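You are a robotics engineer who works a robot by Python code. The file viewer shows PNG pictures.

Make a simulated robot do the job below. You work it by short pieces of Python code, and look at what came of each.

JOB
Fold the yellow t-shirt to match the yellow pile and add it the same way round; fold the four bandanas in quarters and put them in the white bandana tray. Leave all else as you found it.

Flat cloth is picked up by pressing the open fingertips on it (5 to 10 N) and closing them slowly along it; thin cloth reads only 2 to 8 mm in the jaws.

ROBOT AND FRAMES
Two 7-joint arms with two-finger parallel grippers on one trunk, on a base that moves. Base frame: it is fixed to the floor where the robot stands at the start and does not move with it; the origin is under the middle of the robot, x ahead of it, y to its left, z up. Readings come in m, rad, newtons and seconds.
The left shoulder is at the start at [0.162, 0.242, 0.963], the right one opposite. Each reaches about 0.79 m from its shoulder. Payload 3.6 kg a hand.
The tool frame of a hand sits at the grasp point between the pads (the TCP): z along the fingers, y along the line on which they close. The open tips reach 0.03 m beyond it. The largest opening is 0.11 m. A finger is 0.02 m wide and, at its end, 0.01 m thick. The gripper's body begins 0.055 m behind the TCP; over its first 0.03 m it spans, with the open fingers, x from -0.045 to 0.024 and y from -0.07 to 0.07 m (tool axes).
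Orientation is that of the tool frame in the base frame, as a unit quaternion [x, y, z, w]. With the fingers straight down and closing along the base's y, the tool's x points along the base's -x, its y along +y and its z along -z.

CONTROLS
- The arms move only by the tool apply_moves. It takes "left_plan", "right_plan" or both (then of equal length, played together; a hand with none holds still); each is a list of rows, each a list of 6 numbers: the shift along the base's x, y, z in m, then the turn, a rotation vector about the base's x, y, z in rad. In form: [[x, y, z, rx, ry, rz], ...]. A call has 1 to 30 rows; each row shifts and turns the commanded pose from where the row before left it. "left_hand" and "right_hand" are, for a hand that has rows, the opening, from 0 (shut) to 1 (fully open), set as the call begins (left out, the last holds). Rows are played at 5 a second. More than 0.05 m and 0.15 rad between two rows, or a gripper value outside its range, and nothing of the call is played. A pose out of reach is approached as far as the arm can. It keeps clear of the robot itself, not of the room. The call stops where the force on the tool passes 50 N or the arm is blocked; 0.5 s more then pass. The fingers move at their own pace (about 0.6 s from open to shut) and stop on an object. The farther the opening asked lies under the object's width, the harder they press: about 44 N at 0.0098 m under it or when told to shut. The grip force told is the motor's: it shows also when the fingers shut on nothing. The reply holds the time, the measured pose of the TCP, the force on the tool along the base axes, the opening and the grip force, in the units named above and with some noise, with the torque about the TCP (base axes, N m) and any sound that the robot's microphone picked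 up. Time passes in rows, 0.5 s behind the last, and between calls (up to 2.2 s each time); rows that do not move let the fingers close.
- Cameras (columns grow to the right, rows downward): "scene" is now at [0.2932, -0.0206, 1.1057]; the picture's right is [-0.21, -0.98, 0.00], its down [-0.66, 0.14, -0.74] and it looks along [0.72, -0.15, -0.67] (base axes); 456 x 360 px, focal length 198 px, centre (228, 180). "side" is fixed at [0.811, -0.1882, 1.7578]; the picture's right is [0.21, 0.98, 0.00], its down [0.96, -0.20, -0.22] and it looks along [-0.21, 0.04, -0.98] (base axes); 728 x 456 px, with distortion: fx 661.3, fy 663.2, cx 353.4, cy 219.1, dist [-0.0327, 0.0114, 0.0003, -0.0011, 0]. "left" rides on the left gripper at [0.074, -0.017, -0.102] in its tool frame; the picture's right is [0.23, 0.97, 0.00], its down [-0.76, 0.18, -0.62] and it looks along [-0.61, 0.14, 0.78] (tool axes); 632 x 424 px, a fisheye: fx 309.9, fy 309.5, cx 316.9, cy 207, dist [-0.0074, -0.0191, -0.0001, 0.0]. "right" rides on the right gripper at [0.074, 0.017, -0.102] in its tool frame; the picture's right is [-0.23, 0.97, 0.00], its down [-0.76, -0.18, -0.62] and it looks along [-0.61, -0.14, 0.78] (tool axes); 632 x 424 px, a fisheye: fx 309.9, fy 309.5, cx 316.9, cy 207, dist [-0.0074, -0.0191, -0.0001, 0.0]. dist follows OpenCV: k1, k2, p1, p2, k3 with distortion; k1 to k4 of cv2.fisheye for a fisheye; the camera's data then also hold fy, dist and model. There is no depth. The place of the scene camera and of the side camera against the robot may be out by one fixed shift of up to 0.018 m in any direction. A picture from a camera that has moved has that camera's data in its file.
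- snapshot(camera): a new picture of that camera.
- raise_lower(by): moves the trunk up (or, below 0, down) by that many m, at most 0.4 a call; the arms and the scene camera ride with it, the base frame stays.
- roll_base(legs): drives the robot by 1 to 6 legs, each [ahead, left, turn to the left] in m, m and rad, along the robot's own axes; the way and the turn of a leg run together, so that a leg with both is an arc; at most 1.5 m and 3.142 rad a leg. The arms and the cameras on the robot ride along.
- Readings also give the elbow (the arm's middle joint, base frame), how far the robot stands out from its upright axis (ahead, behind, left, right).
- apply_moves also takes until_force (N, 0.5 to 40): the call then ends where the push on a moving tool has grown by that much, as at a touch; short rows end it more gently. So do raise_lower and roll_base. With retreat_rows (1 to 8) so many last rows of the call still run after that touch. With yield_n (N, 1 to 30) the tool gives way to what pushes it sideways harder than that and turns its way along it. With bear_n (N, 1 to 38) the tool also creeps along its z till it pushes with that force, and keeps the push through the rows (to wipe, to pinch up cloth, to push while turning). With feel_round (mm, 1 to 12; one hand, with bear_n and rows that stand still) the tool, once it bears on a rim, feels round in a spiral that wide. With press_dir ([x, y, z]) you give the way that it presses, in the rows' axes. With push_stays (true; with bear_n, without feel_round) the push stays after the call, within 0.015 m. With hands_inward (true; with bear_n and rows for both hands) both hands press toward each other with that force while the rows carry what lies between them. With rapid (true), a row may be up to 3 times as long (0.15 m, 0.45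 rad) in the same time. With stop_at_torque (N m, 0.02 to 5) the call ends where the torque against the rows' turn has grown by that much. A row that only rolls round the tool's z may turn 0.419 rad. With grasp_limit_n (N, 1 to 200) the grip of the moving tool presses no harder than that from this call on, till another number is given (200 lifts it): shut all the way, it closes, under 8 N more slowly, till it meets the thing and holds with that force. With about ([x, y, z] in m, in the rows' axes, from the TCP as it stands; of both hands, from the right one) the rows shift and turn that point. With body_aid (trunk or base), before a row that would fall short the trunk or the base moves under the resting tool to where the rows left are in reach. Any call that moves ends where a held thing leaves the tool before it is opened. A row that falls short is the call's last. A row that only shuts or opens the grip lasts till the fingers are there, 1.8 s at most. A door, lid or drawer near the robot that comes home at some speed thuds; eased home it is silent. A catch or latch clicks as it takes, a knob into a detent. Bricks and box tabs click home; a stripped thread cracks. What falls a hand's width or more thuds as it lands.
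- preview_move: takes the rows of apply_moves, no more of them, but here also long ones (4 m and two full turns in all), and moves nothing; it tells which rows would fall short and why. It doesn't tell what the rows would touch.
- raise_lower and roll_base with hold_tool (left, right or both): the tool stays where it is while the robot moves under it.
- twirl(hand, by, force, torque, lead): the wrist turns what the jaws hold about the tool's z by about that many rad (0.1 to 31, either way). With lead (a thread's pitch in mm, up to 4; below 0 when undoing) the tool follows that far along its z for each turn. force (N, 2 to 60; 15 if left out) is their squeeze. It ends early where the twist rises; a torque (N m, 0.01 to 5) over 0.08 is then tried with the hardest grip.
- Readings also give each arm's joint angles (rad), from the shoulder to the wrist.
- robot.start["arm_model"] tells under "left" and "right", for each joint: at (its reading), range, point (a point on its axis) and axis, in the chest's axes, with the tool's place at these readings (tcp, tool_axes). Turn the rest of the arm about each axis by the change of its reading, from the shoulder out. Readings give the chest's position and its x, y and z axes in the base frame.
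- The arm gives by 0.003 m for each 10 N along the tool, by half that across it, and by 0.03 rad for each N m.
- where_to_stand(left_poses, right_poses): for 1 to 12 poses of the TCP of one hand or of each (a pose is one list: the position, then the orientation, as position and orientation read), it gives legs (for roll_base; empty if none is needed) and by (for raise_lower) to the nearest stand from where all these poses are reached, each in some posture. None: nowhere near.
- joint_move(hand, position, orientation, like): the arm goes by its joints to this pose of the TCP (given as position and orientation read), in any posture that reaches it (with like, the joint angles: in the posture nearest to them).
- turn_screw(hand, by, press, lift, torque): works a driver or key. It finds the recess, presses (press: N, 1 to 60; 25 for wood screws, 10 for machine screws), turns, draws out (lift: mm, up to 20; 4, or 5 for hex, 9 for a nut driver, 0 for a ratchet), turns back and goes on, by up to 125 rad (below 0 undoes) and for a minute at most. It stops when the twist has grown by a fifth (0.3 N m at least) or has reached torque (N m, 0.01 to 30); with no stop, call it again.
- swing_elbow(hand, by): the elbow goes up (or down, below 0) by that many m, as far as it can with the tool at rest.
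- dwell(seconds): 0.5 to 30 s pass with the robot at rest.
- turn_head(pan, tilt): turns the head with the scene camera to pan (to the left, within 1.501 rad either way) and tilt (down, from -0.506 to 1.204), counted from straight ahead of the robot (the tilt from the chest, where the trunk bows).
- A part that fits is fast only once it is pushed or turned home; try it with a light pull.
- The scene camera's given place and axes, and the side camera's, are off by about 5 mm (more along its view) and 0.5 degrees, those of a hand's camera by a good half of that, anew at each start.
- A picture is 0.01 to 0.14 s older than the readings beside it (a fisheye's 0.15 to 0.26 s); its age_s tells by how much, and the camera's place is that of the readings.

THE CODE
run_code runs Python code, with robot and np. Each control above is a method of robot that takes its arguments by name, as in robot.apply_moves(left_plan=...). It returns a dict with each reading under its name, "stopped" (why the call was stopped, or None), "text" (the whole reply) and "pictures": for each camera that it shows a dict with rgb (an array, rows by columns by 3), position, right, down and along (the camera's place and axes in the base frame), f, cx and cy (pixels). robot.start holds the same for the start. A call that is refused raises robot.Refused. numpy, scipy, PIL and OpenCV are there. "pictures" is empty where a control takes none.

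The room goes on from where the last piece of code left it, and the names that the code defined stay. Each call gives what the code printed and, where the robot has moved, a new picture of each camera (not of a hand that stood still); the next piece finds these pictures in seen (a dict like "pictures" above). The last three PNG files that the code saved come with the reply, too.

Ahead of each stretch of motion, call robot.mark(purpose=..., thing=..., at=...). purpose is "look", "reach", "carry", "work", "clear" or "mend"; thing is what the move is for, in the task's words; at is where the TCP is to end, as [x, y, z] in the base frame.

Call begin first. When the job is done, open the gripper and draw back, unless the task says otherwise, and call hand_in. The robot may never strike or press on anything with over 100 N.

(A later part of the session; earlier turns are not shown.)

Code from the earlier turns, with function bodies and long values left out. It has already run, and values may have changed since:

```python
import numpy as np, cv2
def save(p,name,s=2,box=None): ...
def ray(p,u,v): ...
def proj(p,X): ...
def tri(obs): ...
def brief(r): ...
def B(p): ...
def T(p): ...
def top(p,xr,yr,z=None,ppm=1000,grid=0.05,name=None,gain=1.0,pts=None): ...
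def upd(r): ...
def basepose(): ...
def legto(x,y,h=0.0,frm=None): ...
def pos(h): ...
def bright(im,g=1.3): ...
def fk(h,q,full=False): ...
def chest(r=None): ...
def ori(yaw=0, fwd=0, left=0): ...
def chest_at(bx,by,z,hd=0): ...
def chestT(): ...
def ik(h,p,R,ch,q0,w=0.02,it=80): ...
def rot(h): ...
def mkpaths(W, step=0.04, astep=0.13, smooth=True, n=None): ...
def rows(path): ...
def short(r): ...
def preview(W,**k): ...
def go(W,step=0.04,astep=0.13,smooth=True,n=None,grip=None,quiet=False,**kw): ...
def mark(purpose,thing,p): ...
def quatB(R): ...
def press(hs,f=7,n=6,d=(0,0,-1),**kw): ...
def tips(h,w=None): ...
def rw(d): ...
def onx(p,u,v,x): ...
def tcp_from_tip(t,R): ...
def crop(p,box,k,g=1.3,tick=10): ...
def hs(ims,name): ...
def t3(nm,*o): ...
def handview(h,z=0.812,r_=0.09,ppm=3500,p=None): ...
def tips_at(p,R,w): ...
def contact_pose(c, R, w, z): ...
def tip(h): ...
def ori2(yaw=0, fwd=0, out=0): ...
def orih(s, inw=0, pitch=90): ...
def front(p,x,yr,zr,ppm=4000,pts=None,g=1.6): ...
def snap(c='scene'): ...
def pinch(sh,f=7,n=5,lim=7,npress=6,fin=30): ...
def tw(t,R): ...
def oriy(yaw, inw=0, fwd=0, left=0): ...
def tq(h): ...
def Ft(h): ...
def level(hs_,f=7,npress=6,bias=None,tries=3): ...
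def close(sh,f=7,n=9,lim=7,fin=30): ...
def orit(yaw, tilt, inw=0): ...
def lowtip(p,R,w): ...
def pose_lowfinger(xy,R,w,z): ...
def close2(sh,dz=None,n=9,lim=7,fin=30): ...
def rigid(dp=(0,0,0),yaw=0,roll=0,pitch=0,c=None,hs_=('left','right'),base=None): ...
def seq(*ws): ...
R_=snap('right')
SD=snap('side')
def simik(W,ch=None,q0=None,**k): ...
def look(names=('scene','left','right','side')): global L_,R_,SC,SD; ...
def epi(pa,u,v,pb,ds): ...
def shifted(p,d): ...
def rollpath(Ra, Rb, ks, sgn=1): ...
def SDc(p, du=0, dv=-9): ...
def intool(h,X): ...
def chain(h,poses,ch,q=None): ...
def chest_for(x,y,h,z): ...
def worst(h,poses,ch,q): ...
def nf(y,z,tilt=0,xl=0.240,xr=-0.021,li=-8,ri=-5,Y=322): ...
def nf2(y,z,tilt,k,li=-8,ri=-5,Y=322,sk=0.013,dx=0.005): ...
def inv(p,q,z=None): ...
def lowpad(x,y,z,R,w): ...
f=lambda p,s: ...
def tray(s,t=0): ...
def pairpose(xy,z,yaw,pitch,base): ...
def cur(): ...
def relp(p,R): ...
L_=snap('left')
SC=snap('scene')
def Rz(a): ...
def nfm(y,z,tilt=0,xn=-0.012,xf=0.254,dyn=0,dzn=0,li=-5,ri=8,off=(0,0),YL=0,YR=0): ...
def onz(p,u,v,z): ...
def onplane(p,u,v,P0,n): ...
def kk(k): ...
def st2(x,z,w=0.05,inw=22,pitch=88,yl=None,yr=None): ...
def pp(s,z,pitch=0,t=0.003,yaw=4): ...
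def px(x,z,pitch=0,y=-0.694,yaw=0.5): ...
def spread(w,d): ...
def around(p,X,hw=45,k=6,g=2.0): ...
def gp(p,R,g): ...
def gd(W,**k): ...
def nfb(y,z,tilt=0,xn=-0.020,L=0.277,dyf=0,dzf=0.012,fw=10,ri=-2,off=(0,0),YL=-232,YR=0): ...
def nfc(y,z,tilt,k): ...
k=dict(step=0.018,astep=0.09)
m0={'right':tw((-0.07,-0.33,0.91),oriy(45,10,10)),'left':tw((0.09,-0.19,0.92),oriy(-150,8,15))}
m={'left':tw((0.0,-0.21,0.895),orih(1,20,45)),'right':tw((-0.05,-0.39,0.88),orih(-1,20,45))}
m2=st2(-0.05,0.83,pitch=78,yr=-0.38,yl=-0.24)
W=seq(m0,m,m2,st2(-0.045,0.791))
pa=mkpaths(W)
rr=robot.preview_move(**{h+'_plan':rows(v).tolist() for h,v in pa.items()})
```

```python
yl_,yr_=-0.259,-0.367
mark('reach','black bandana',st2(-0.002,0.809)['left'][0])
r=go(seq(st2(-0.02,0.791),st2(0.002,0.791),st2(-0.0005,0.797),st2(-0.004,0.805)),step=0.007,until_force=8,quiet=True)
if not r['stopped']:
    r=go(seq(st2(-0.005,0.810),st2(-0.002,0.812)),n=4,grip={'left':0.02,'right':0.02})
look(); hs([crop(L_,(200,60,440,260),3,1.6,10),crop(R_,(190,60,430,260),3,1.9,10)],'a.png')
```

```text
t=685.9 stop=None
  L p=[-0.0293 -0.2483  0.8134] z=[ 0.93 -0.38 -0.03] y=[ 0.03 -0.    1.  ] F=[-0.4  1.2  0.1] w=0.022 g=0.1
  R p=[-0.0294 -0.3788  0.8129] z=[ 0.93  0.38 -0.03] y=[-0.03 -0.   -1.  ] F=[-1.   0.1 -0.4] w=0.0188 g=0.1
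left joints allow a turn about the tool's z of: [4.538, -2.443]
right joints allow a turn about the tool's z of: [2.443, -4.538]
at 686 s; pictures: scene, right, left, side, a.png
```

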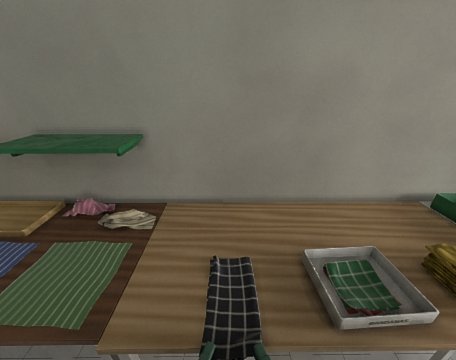

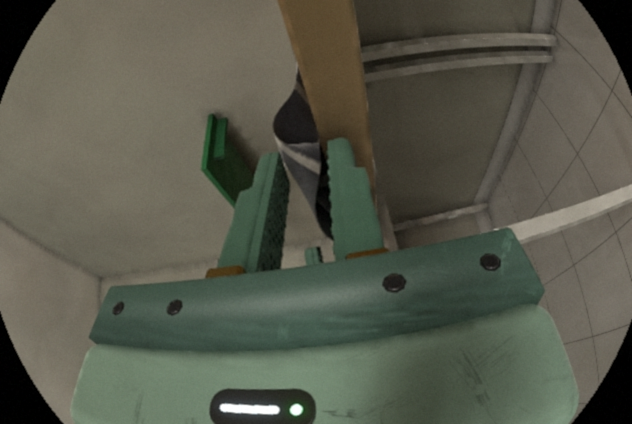

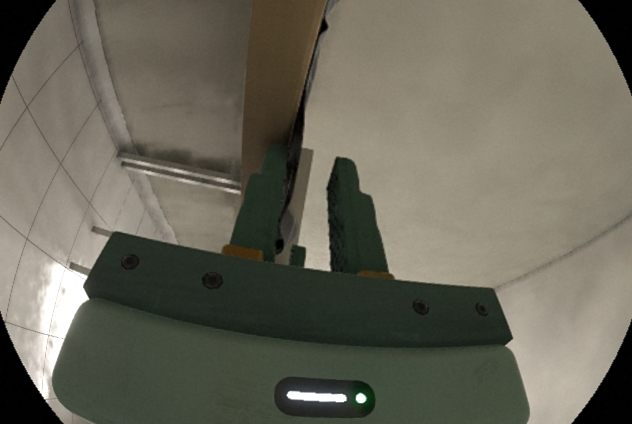

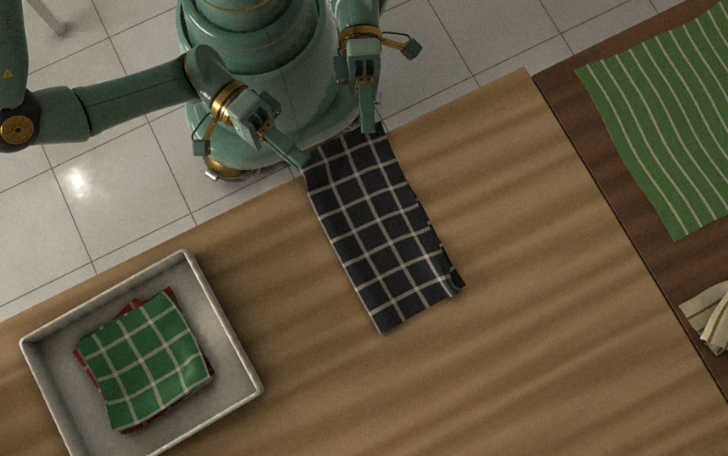

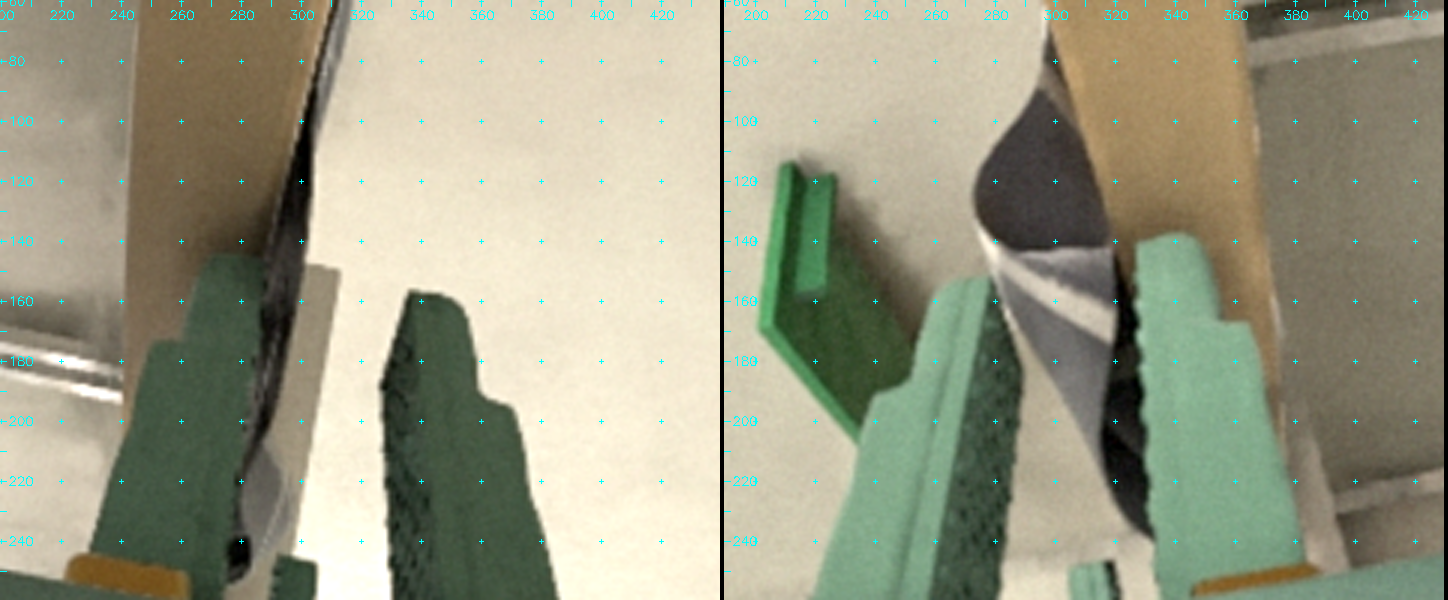

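```python
mark('mend','black bandana',st2(-0.002,0.81)['right'][0])
r=go({'right':[st2(-0.017,0.812)['right']]},n=4,quiet=True); look(); im0=crop(R_,(220,80,400,260),3,1.9,10)
r=go({'right':[st2(-0.002,0.810)['right']]},n=4); look()
hs([im0,crop(R_,(220,80,400,260),3,1.9,10)],'a.png')
```

```text
t=688.3 stop=None
  L p=[-0.0297 -0.2483  0.8136] z=[ 0.93 -0.38 -0.03] y=[ 0.03 -0.    1.  ] F=[-0.4  1.1  0.2] w=0.0191 g=0.0
  R p=[-0.0298 -0.3781  0.8112] z=[ 0.93  0.38 -0.03] y=[-0.03 -0.   -1.  ] F=[-1.  -0.2 -0.3] w=0.0188 g=0.1
right joints allow a turn about the tool's z of: [2.443, -4.538]
at 688 s; pictures: scene, left, side, a.png
```

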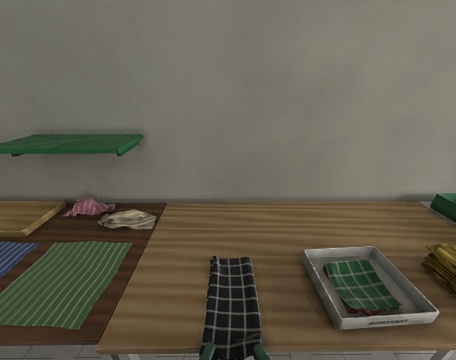

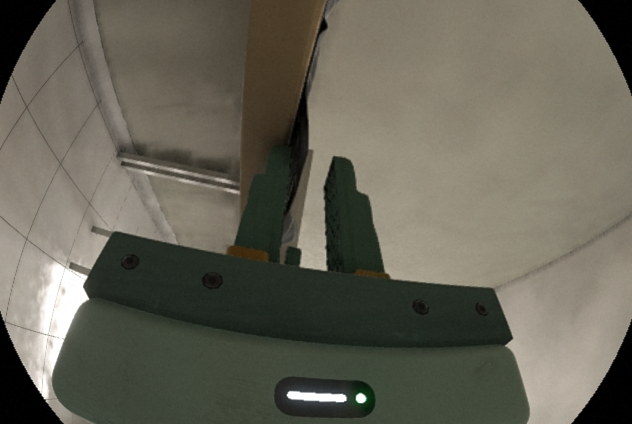

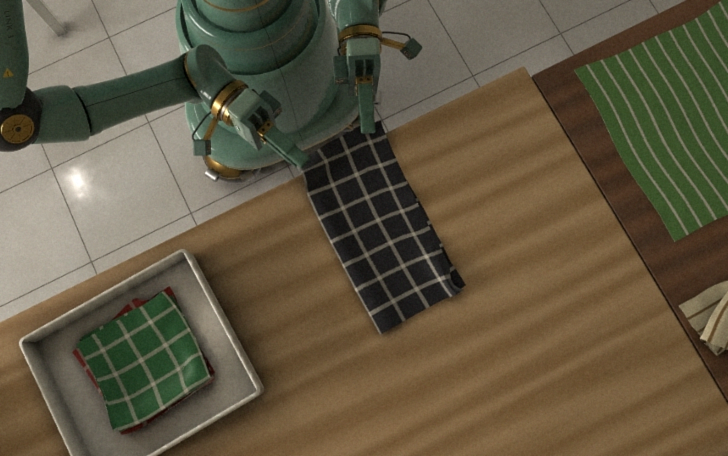

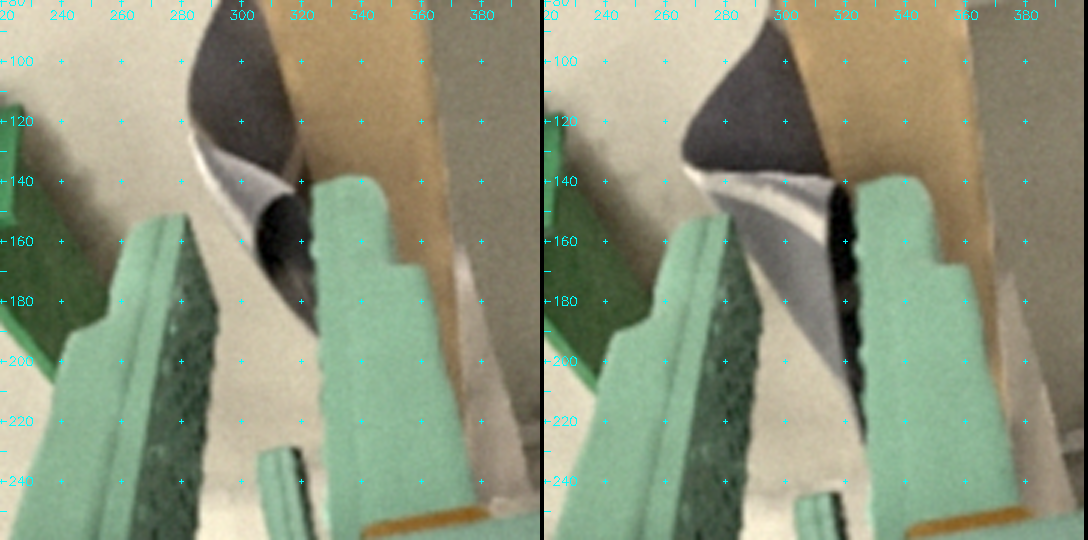

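```python
Ru=orih(-1,22,112); w=0.019
def lowtip(x,y,z,R,w):  # pose with the lower pad's tip centre at (x,y,z)
    s=1 if R[2,1]<0 else -1
    return (np.array([x,y,z])-R@np.array([0,s*w/2,0.03]),R)
W={'right':[lowtip(-0.012,-0.368,0.803,orih(-1,22,100),w),lowtip(-0.017,-0.369,0.807,Ru,w),lowtip(-0.0035,-0.369,0.810,Ru,w)]}
print(tips_at(*W['right'][-1],w).round(3)); preview(W,step=0.005,astep=0.07)
go({'right':W['right'][:2]},step=0.005,astep=0.08,quiet=True); look(); im0=crop(R_,(220,80,400,260),3,1.9,10)
r=go({'right':W['right'][2:]},n=3,until_force=6); look()
hs([im0,crop(R_,(220,80,400,260),3,1.9,10)],'a.png')
```

```text
[[-0.007 -0.36   0.809]
 [-0.    -0.378  0.811]
 [-0.003 -0.36   0.799]
 [ 0.004 -0.378  0.802]
 [-0.014 -0.36   0.826]
 [-0.007 -0.378  0.829]
 [-0.018 -0.36   0.835]
 [-0.011 -0.378  0.838]]
rows 9 every row is in reach
t=691.0 stop=None
  L p=[-0.0298 -0.2483  0.8136] z=[ 0.93 -0.38 -0.03] y=[ 0.03 -0.    1.  ] F=[-0.3  1.2  0.1] w=0.0191 g=0.1
  R p=[-0.0334 -0.3803  0.8084] z=[0.86 0.37 0.35] y=[ 0.38  0.   -0.93] F=[-1.7 -0.1 -1. ] w=0.0188 g=1.2
right joints allow a turn about the tool's z of: [1.92, -4.712]
at 691 s; pictures: scene, right, side, a.png
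```

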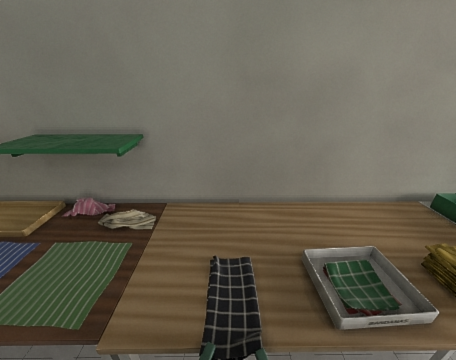

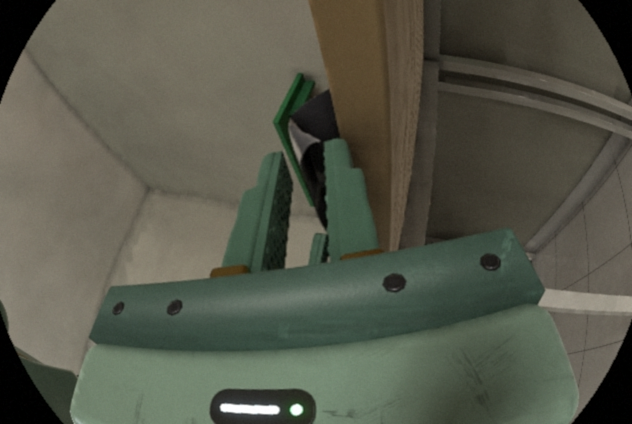

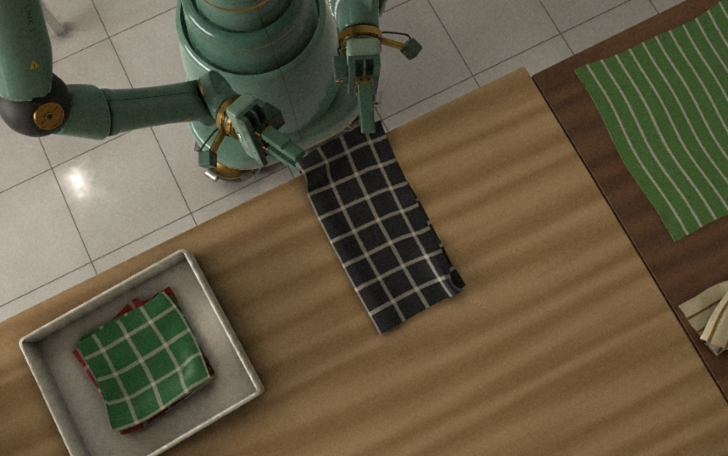

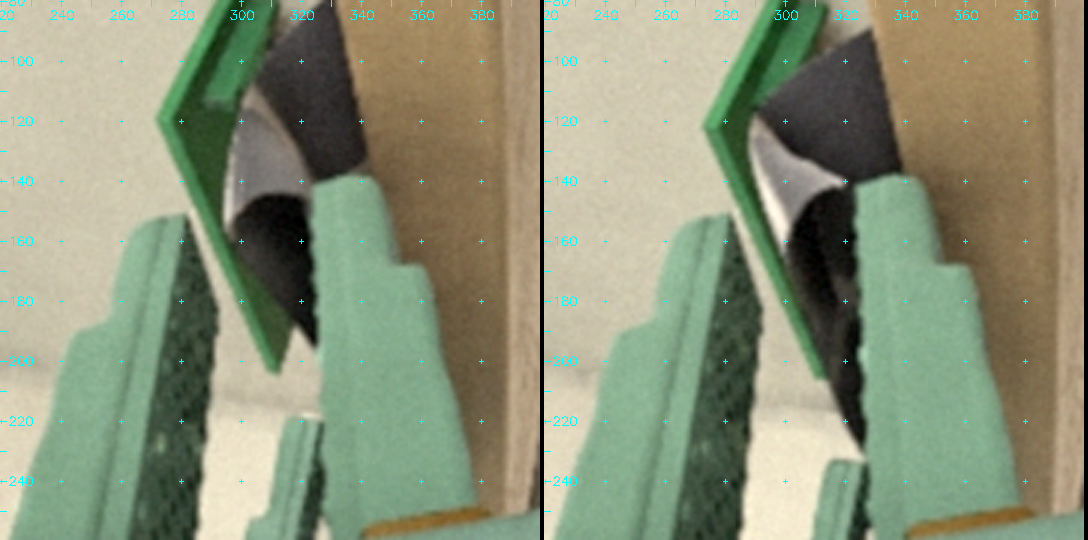

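```python
Rs=orih(-1,8,90); w=0.04
W1={'right':[lowtip(-0.033,-0.369,0.795,orih(-1,17,103),w),lowtip(-0.028,-0.369,0.768,orih(-1,10,92),w),lowtip(0.0005,-0.369,0.768,Rs,w)]}
print(tips_at(*W1['right'][-1],w).round(4)[:4]); preview(W1,step=0.012,astep=0.09)
mark('mend','black bandana',W1['right'][-1][0])
go(W1,step=0.011,astep=0.09,grip={'right':w}); upd(robot.dwell(seconds=0.5)); look()
hs([crop(R_,(220,80,420,260),4,1.9,10)],'a.png')
```

```text
[[-0.0009 -0.3591  0.768 ]
 [ 0.0019 -0.3789  0.768 ]
 [-0.0009 -0.3591  0.758 ]
 [ 0.0019 -0.3789  0.758 ]]
rows 8 every row is in reach
t=693.2 stop=None
  L p=[-0.0297 -0.2484  0.8135] z=[ 0.93 -0.38 -0.03] y=[ 0.03 -0.    1.  ] F=[-0.4  1.2  0.1] w=0.0191 g=0.0
  R p=[-0.0286 -0.3733  0.7888] z=[ 0.99  0.14 -0.01] y=[-0.01 -0.   -1.  ] F=[-1.1 -0.1 -0.5] w=0.0397 g=0.0
right joints allow a turn about the tool's z of: [2.269, -4.887]
at 694 s; pictures: scene, right, side, a.png
```

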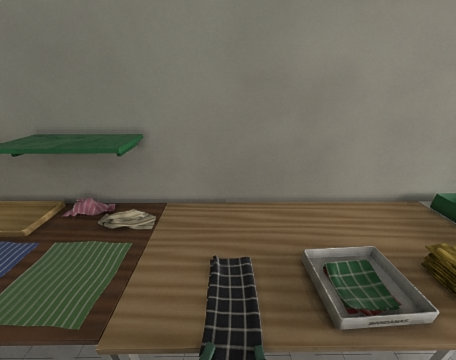

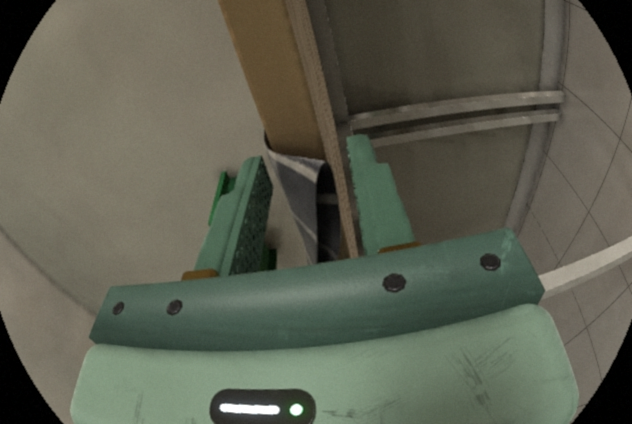

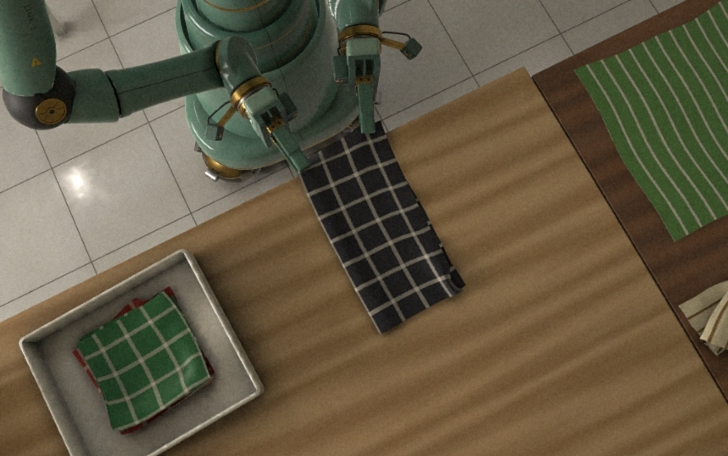

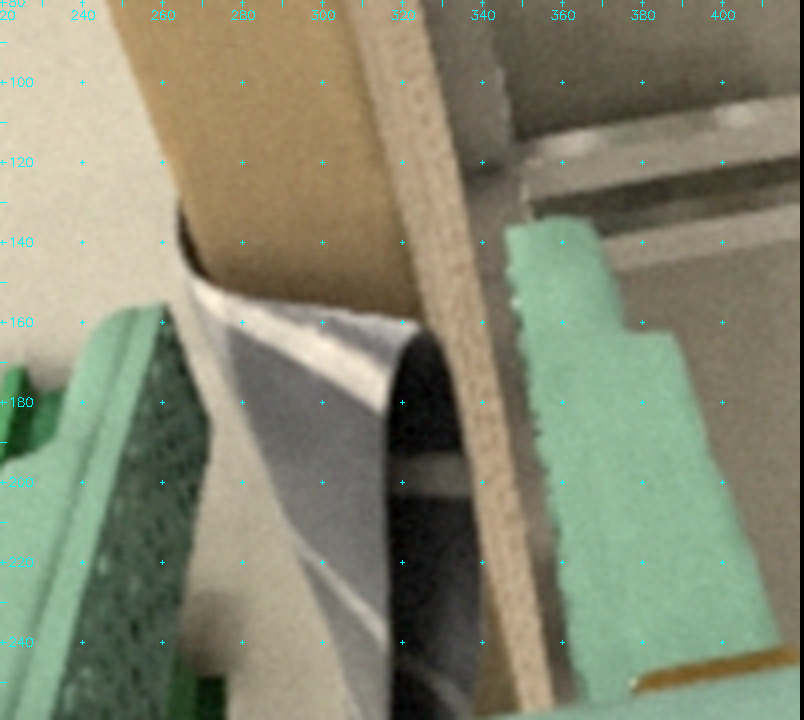

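```python
W={'right':[lowtip(0.0003,-0.369,0.781,Rs,w),lowtip(-0.005,-0.369,0.789,Rs,w),lowtip(-0.009,-0.369,0.797,Rs,w),lowtip(-0.011,-0.369,0.804,Rs,w)]}
r=go(W,step=0.005,until_force=6); look()
hs([crop(R_,(220,80,420,260),4,1.9,10)],'a.png')
```

```text
t=695.8 stop=None
  L p=[-0.0298 -0.2483  0.8135] z=[ 0.93 -0.38 -0.03] y=[ 0.03 -0.    1.  ] F=[-0.3  1.2  0.1] w=0.0191 g=0.0
  R p=[-0.0407 -0.3734  0.8239] z=[ 0.99  0.14 -0.  ] y=[-0. -0. -1.] F=[-0.8 -0.2 -0.4] w=0.0397 g=0.0
right joints allow a turn about the tool's z of: [2.443, -4.887]
at 696 s; pictures: scene, right, side, a.png
```

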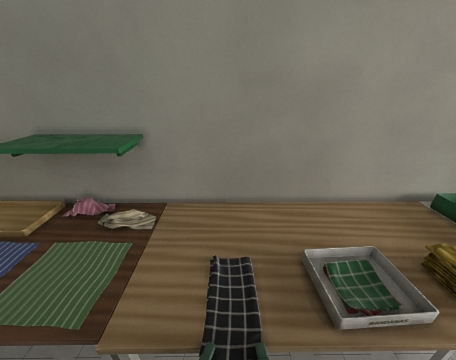

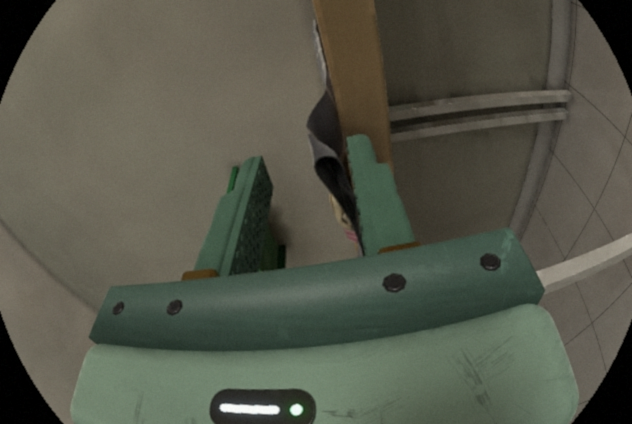

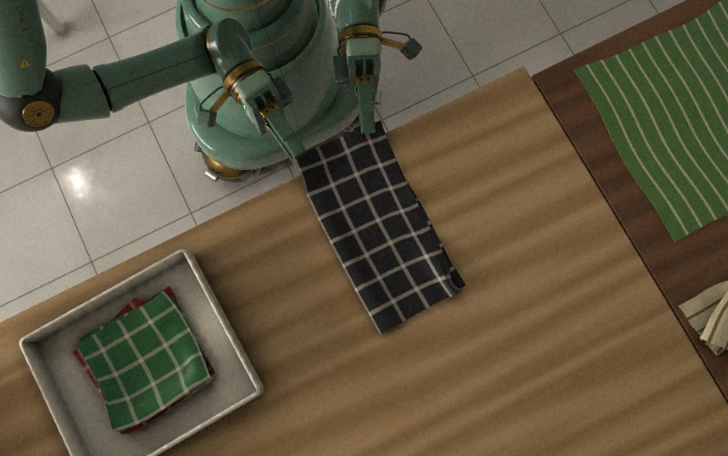

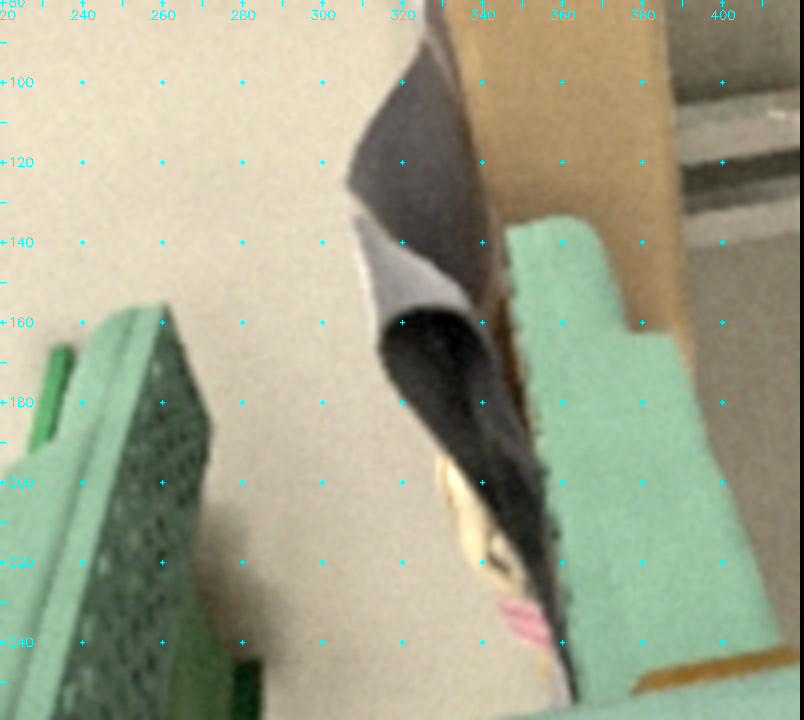

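```python
W={'left':[st2(-0.002,0.809)['left']],'right':[tw((-0.011,-0.369,0.811),Rs)]}
r=go(W,n=5,grip={'left':0,'right':0},grasp_limit_n=30)
if min(r['left_gripper_width'],r['right_gripper_width'])>0.0012:
    b0=cur(); b0['right']=(b0['right'][0]+np.array([-0.002,-0.001,-0.002]),b0['right'][1])
    W=seq(rigid((0.012,0,0.03),pitch=-5,base=b0),rigid((0.05,0,0.10),pitch=-22,base=b0),rigid((0.11,0,0.22),pitch=-40,base=b0),rigid((0.15,0,0.375),pitch=-48,base=b0))
    k=dict(step=0.022,astep=0.09); pa=mkpaths(W,**k)
    rr=robot.preview_move(**{h+'_plan':rows(v).tolist() for h,v in pa.items()}); print(len(pa['left'][0]),rr['text'])
    if 'every row' in rr['text']:
        mark('carry','black bandana',W['left'][-1][0]); go(W,**k); upd(robot.dwell(seconds=1.0)); look()
        hs([crop(SC,(180,140,290,280),6,1.7,10),crop(SD,(300,110,490,290),5,1.6,10)],'a.png')
```

```text
t=697.8 stop=None
  L p=[-0.0297 -0.2474  0.81  ] z=[ 0.93 -0.38 -0.03] y=[ 0.03 -0.    1.  ] F=[-0.3  1.2  0.3] w=0.0023 g=26.3
  R p=[-0.0402 -0.3728  0.8109] z=[ 0.99  0.15 -0.  ] y=[-0. -0. -1.] F=[-0.8 -0.1 -0.3] w=0.0023 g=26.6
left joints allow a turn about the tool's z of: [4.538, -2.443]
right joints allow a turn about the tool's z of: [2.443, -4.887]
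21 every row is in reach
t=702.3 stop=None
  L p=[ 0.1292 -0.247   1.2013] z=[ 0.6  -0.37 -0.71] y=[ 0.76 -0.    0.65] F=[ 0.2  0.5 -0.1] w=0.0023 g=27.0
  R p=[ 0.1189 -0.3737  1.2097] z=[ 0.67  0.15 -0.73] y=[-0.74  0.   -0.67] F=[-0.8  0.2 -0.5] w=0.0023 g=27.1
left joints allow a turn about the tool's z of: [2.967, -2.967]
right joints allow a turn about the tool's z of: [2.618, -3.491]
at 704 s; pictures: scene, right, left, side, a.png
```

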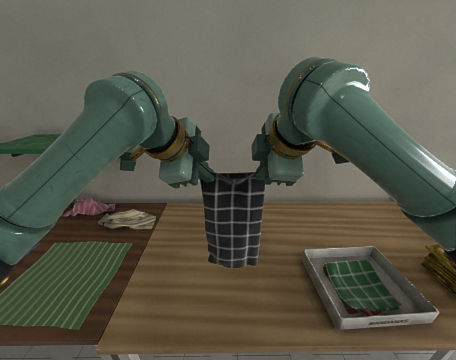

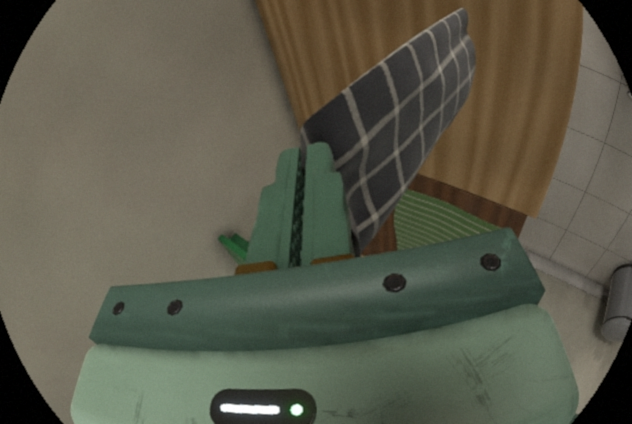

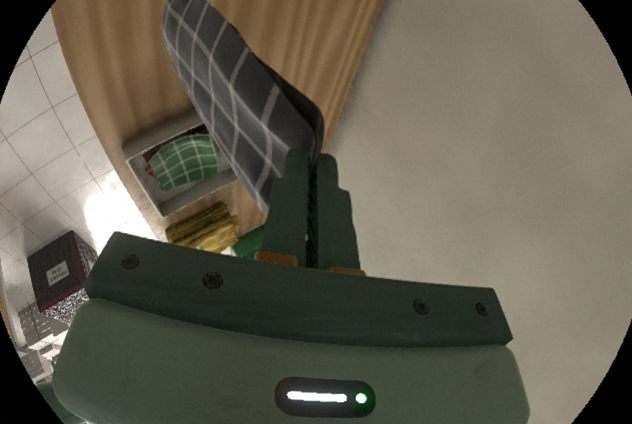

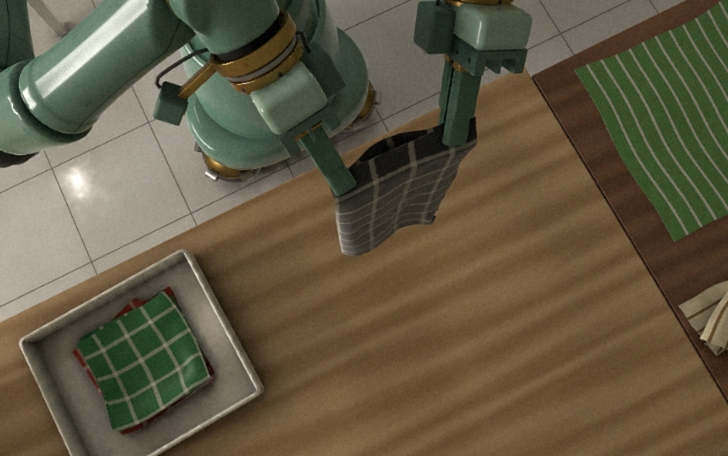

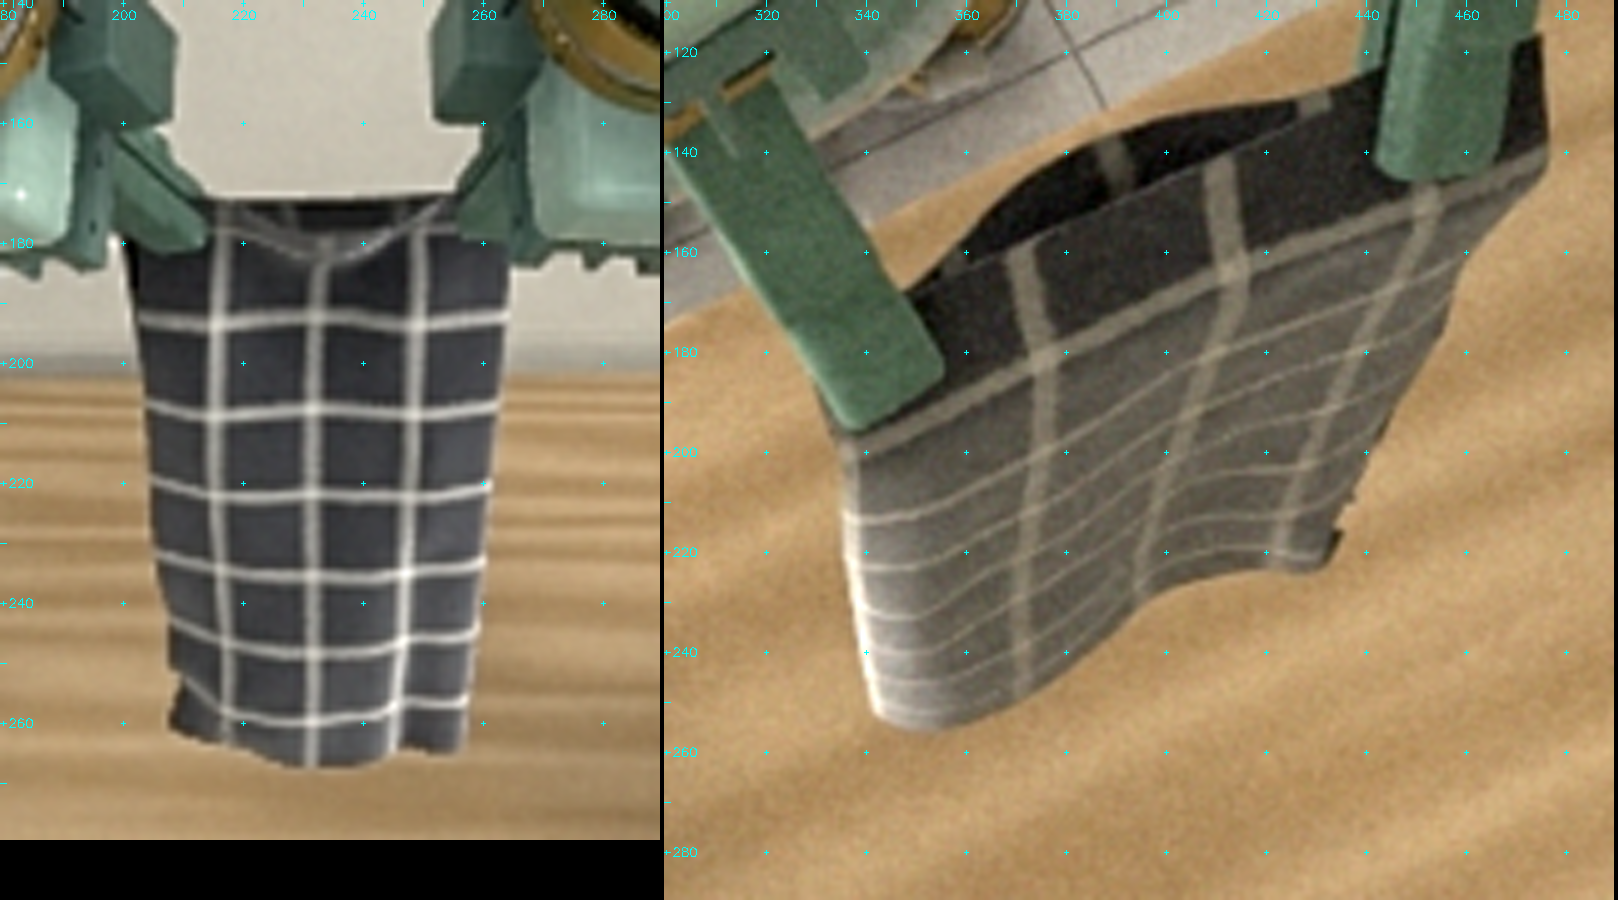

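```python
t3('bm',(SC,231.5,267),(SD,393.5,231)); t3('br',(SC,246,264.5),(SD,370,250)); t3('bl',(SC,217.5,264),(SD,422,223)); print(tip('left'),tip('right'))
mark('carry','black bandana',(0.18,-0.63,1.2))
r=upd(robot.roll_base(legs=[legto(-0.385,-0.695,0.0)])); print(basepose(),tip('left'),tip('right')); look()
hs([crop(SC,(185,250,285,360),7,1.5,10),crop(SD,(60,275,230,445),4,1.5,10)],'a.png')
```

```text
bm [ 0.1635 -0.3095  0.8841] [0.0033, 0.0033]
br [ 0.1718 -0.3511  0.885 ] [0.0048, 0.0048]
bl [ 0.1719 -0.2694  0.8865] [0.0022, 0.0022]
[ 0.1472 -0.2583  1.1799] [ 0.1388 -0.3695  1.1875]
[-0.3849 -0.6899 -0.0067] [ 0.2013 -0.6461  1.1798] [ 0.1925 -0.7569  1.1874]
at 707 s; pictures: scene, right, left, side, a.png
```

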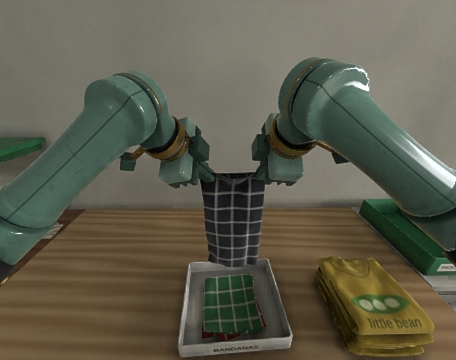

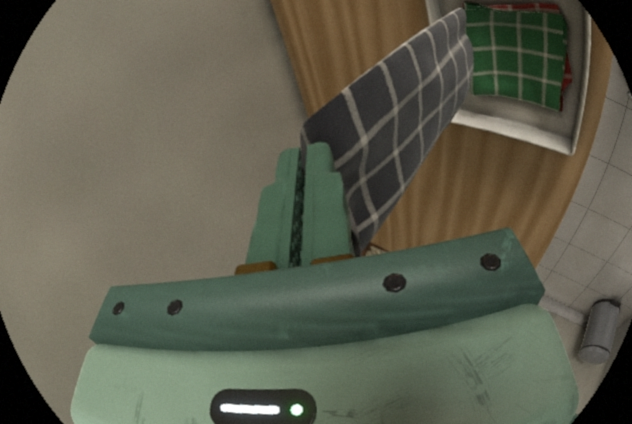

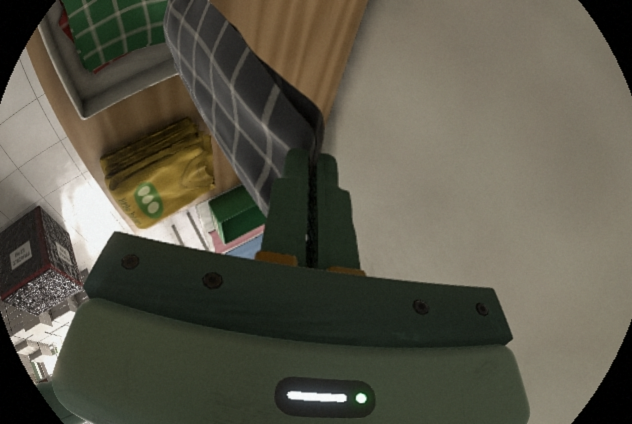

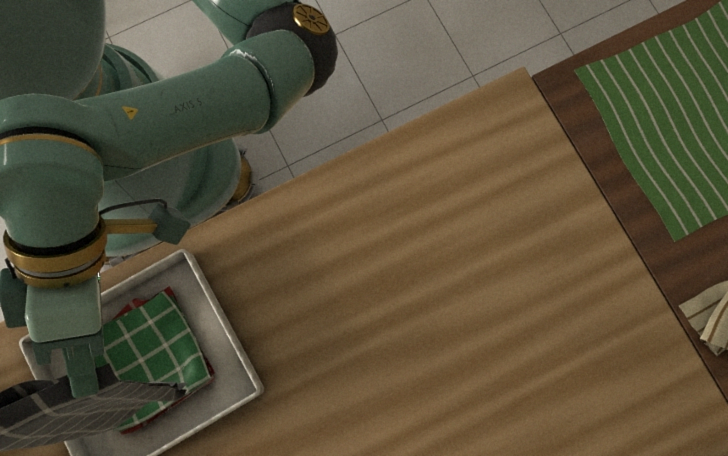

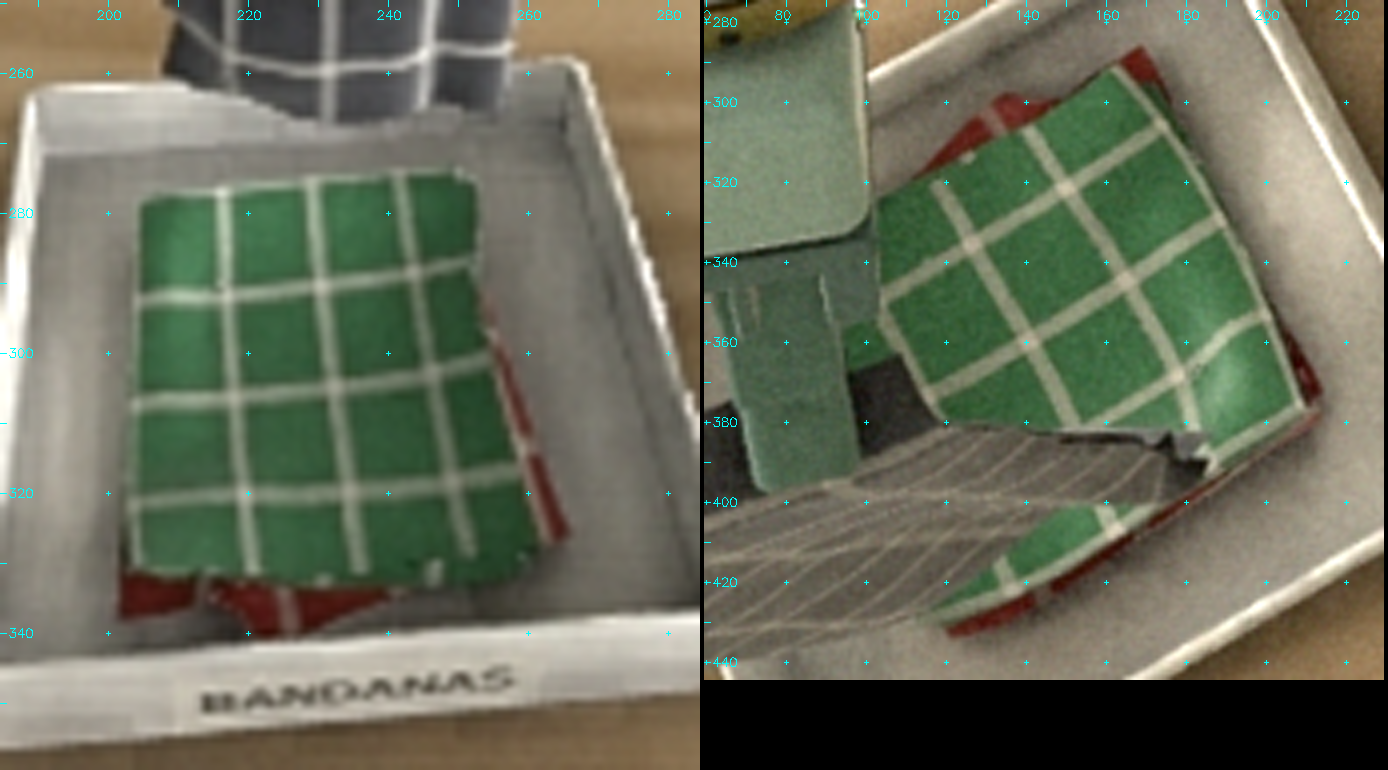

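```python
t3('g1',(SC,219.5,320),(SD,150,321)); t3('g1m',(SC,234,319.5),(SD,126.5,335.5)); t3('g2',(SC,218.3,306),(SD,165.5,344)); t3('g2m',(SC,232.5,304.5),(SD,140.5,360)); t3('g3',(SC,217,292),(SD,179,368)); t3('g4',(SC,229.3,275.5),(SD,162,407)); t3('g4r',(SC,242,274.5),(SD,135,420))
t3('rim',(SC,189,262.5),(SD,262,391))
```

```text
g1 [ 0.1116 -0.6652  0.8122] [0.0012, 0.0012]
g1m [ 0.1145 -0.7035  0.8091] [0.0007, 0.0007]
g2 [ 0.1505 -0.66    0.8073] [0.0017, 0.0017]
g2m [ 0.1546 -0.7002  0.8072] [0.0013, 0.0013]
g3 [ 0.1898 -0.6552  0.8105] [0.0013, 0.0013]
g4 [ 0.2289 -0.6921  0.8314] [0.0014, 0.0014]
g4r [ 0.2284 -0.7307  0.8359] [0.0019, 0.0019]
rim [ 0.2717 -0.5609  0.8403] [0.0016, 0.0016]
at 707 s; pictures: none, as the robot has not moved
```

```python
b1=cur(); y0=np.degrees(np.arctan2(-b1['left'][1][1,1],b1['left'][1][0,1]))*0+np.degrees(basepose()[2]); print(y0)
def px(x,z,pitch=0,y=-0.695,yaw=2.0,dx=0): return pairpose(np.array([x+dx,y]),z,yaw-y0,pitch,b1)
for dx in (-0.10,-0.13):
    W=seq(px(0.245,1.17,-38,dx=dx),px(0.24,1.132,-38,dx=dx),px(0.15,1.035,-36,dx=dx),px(0.06,0.94,-34,dx=dx),px(0.11,0.935,-48,dx=dx),px(0.165,0.912,-58,dx=dx),px(0.207,0.862,-68,dx=dx))
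    simik(W); preview(W,step=0.035)
```

```text
-0.38388172273765064
left worst 0.0001 min [ 1.1   0.32 -1.12  1.15  1.68 -2.18 -0.02] max [ 1.76  0.66 -0.84  2.4   2.41 -1.84  0.61] low elbow [-0.04 -0.38  1.04]
right worst 0.0003 min [ 1.32  0.12 -1.29  0.95  1.74 -2.44  0.07] max [ 1.9   0.49 -0.94  2.32  2.54 -2.15  0.85] low elbow [-0.02 -0.95  1.07]
rows 20 every row is in reach
left worst 0.0012 min [ 1.11  0.4  -1.18  1.33  1.68 -2.15  0.04] max [ 1.76  0.67 -0.84  2.49  2.44 -1.82  0.71] low elbow [-0.05 -0.36  1.03]
right worst 0.0002 min [ 1.29  0.22 -1.35  1.17  1.74 -2.4   0.17] max [ 1.91  0.49 -0.94  2.41  2.58 -2.12  0.96] low elbow [-0.03 -0.98  1.06]
rows 20 every row is in reach
at 707 s; pictures: scene, side
```

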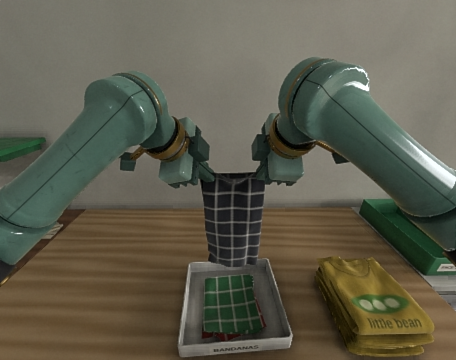

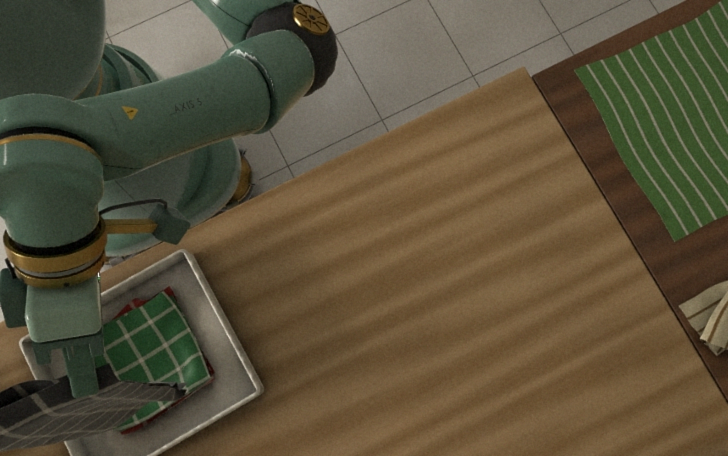

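```python
mark('carry','black bandana',(0.245,-0.63,1.19))
r=upd(robot.roll_base(legs=[legto(-0.283,-0.692,0.0)])); print(basepose())
b1=cur(); y0=np.degrees(basepose()[2])
W=seq(px(0.25,1.158,-38)); go(W,step=0.015,astep=0.08); upd(robot.dwell(seconds=2.0)); look()
hs([crop(SC,(170,170,300,360),5,1.6,10),crop(SD,(40,300,260,456),4,1.6,10)],'a.png')
```

```text
[-0.28   -0.6928 -0.0037]
t=711.7 stop=None
  L p=[ 0.247  -0.6287  1.1804] z=[ 0.05 -0.38 -0.93] y=[1.   0.04 0.04] F=[0.3 0.4 0.4] w=0.0023 g=27.3
  R p=[ 0.249  -0.7549  1.1932] z=[ 0.07  0.14 -0.99] y=[-1.   -0.04 -0.07] F=[-0.5  0.   0. ] w=0.0023 g=26.6
left joints allow a turn about the tool's z of: [3.84, -3.316]
right joints allow a turn about the tool's z of: [3.316, -3.665]
at 714 s; pictures: scene, right, left, side, a.png
```

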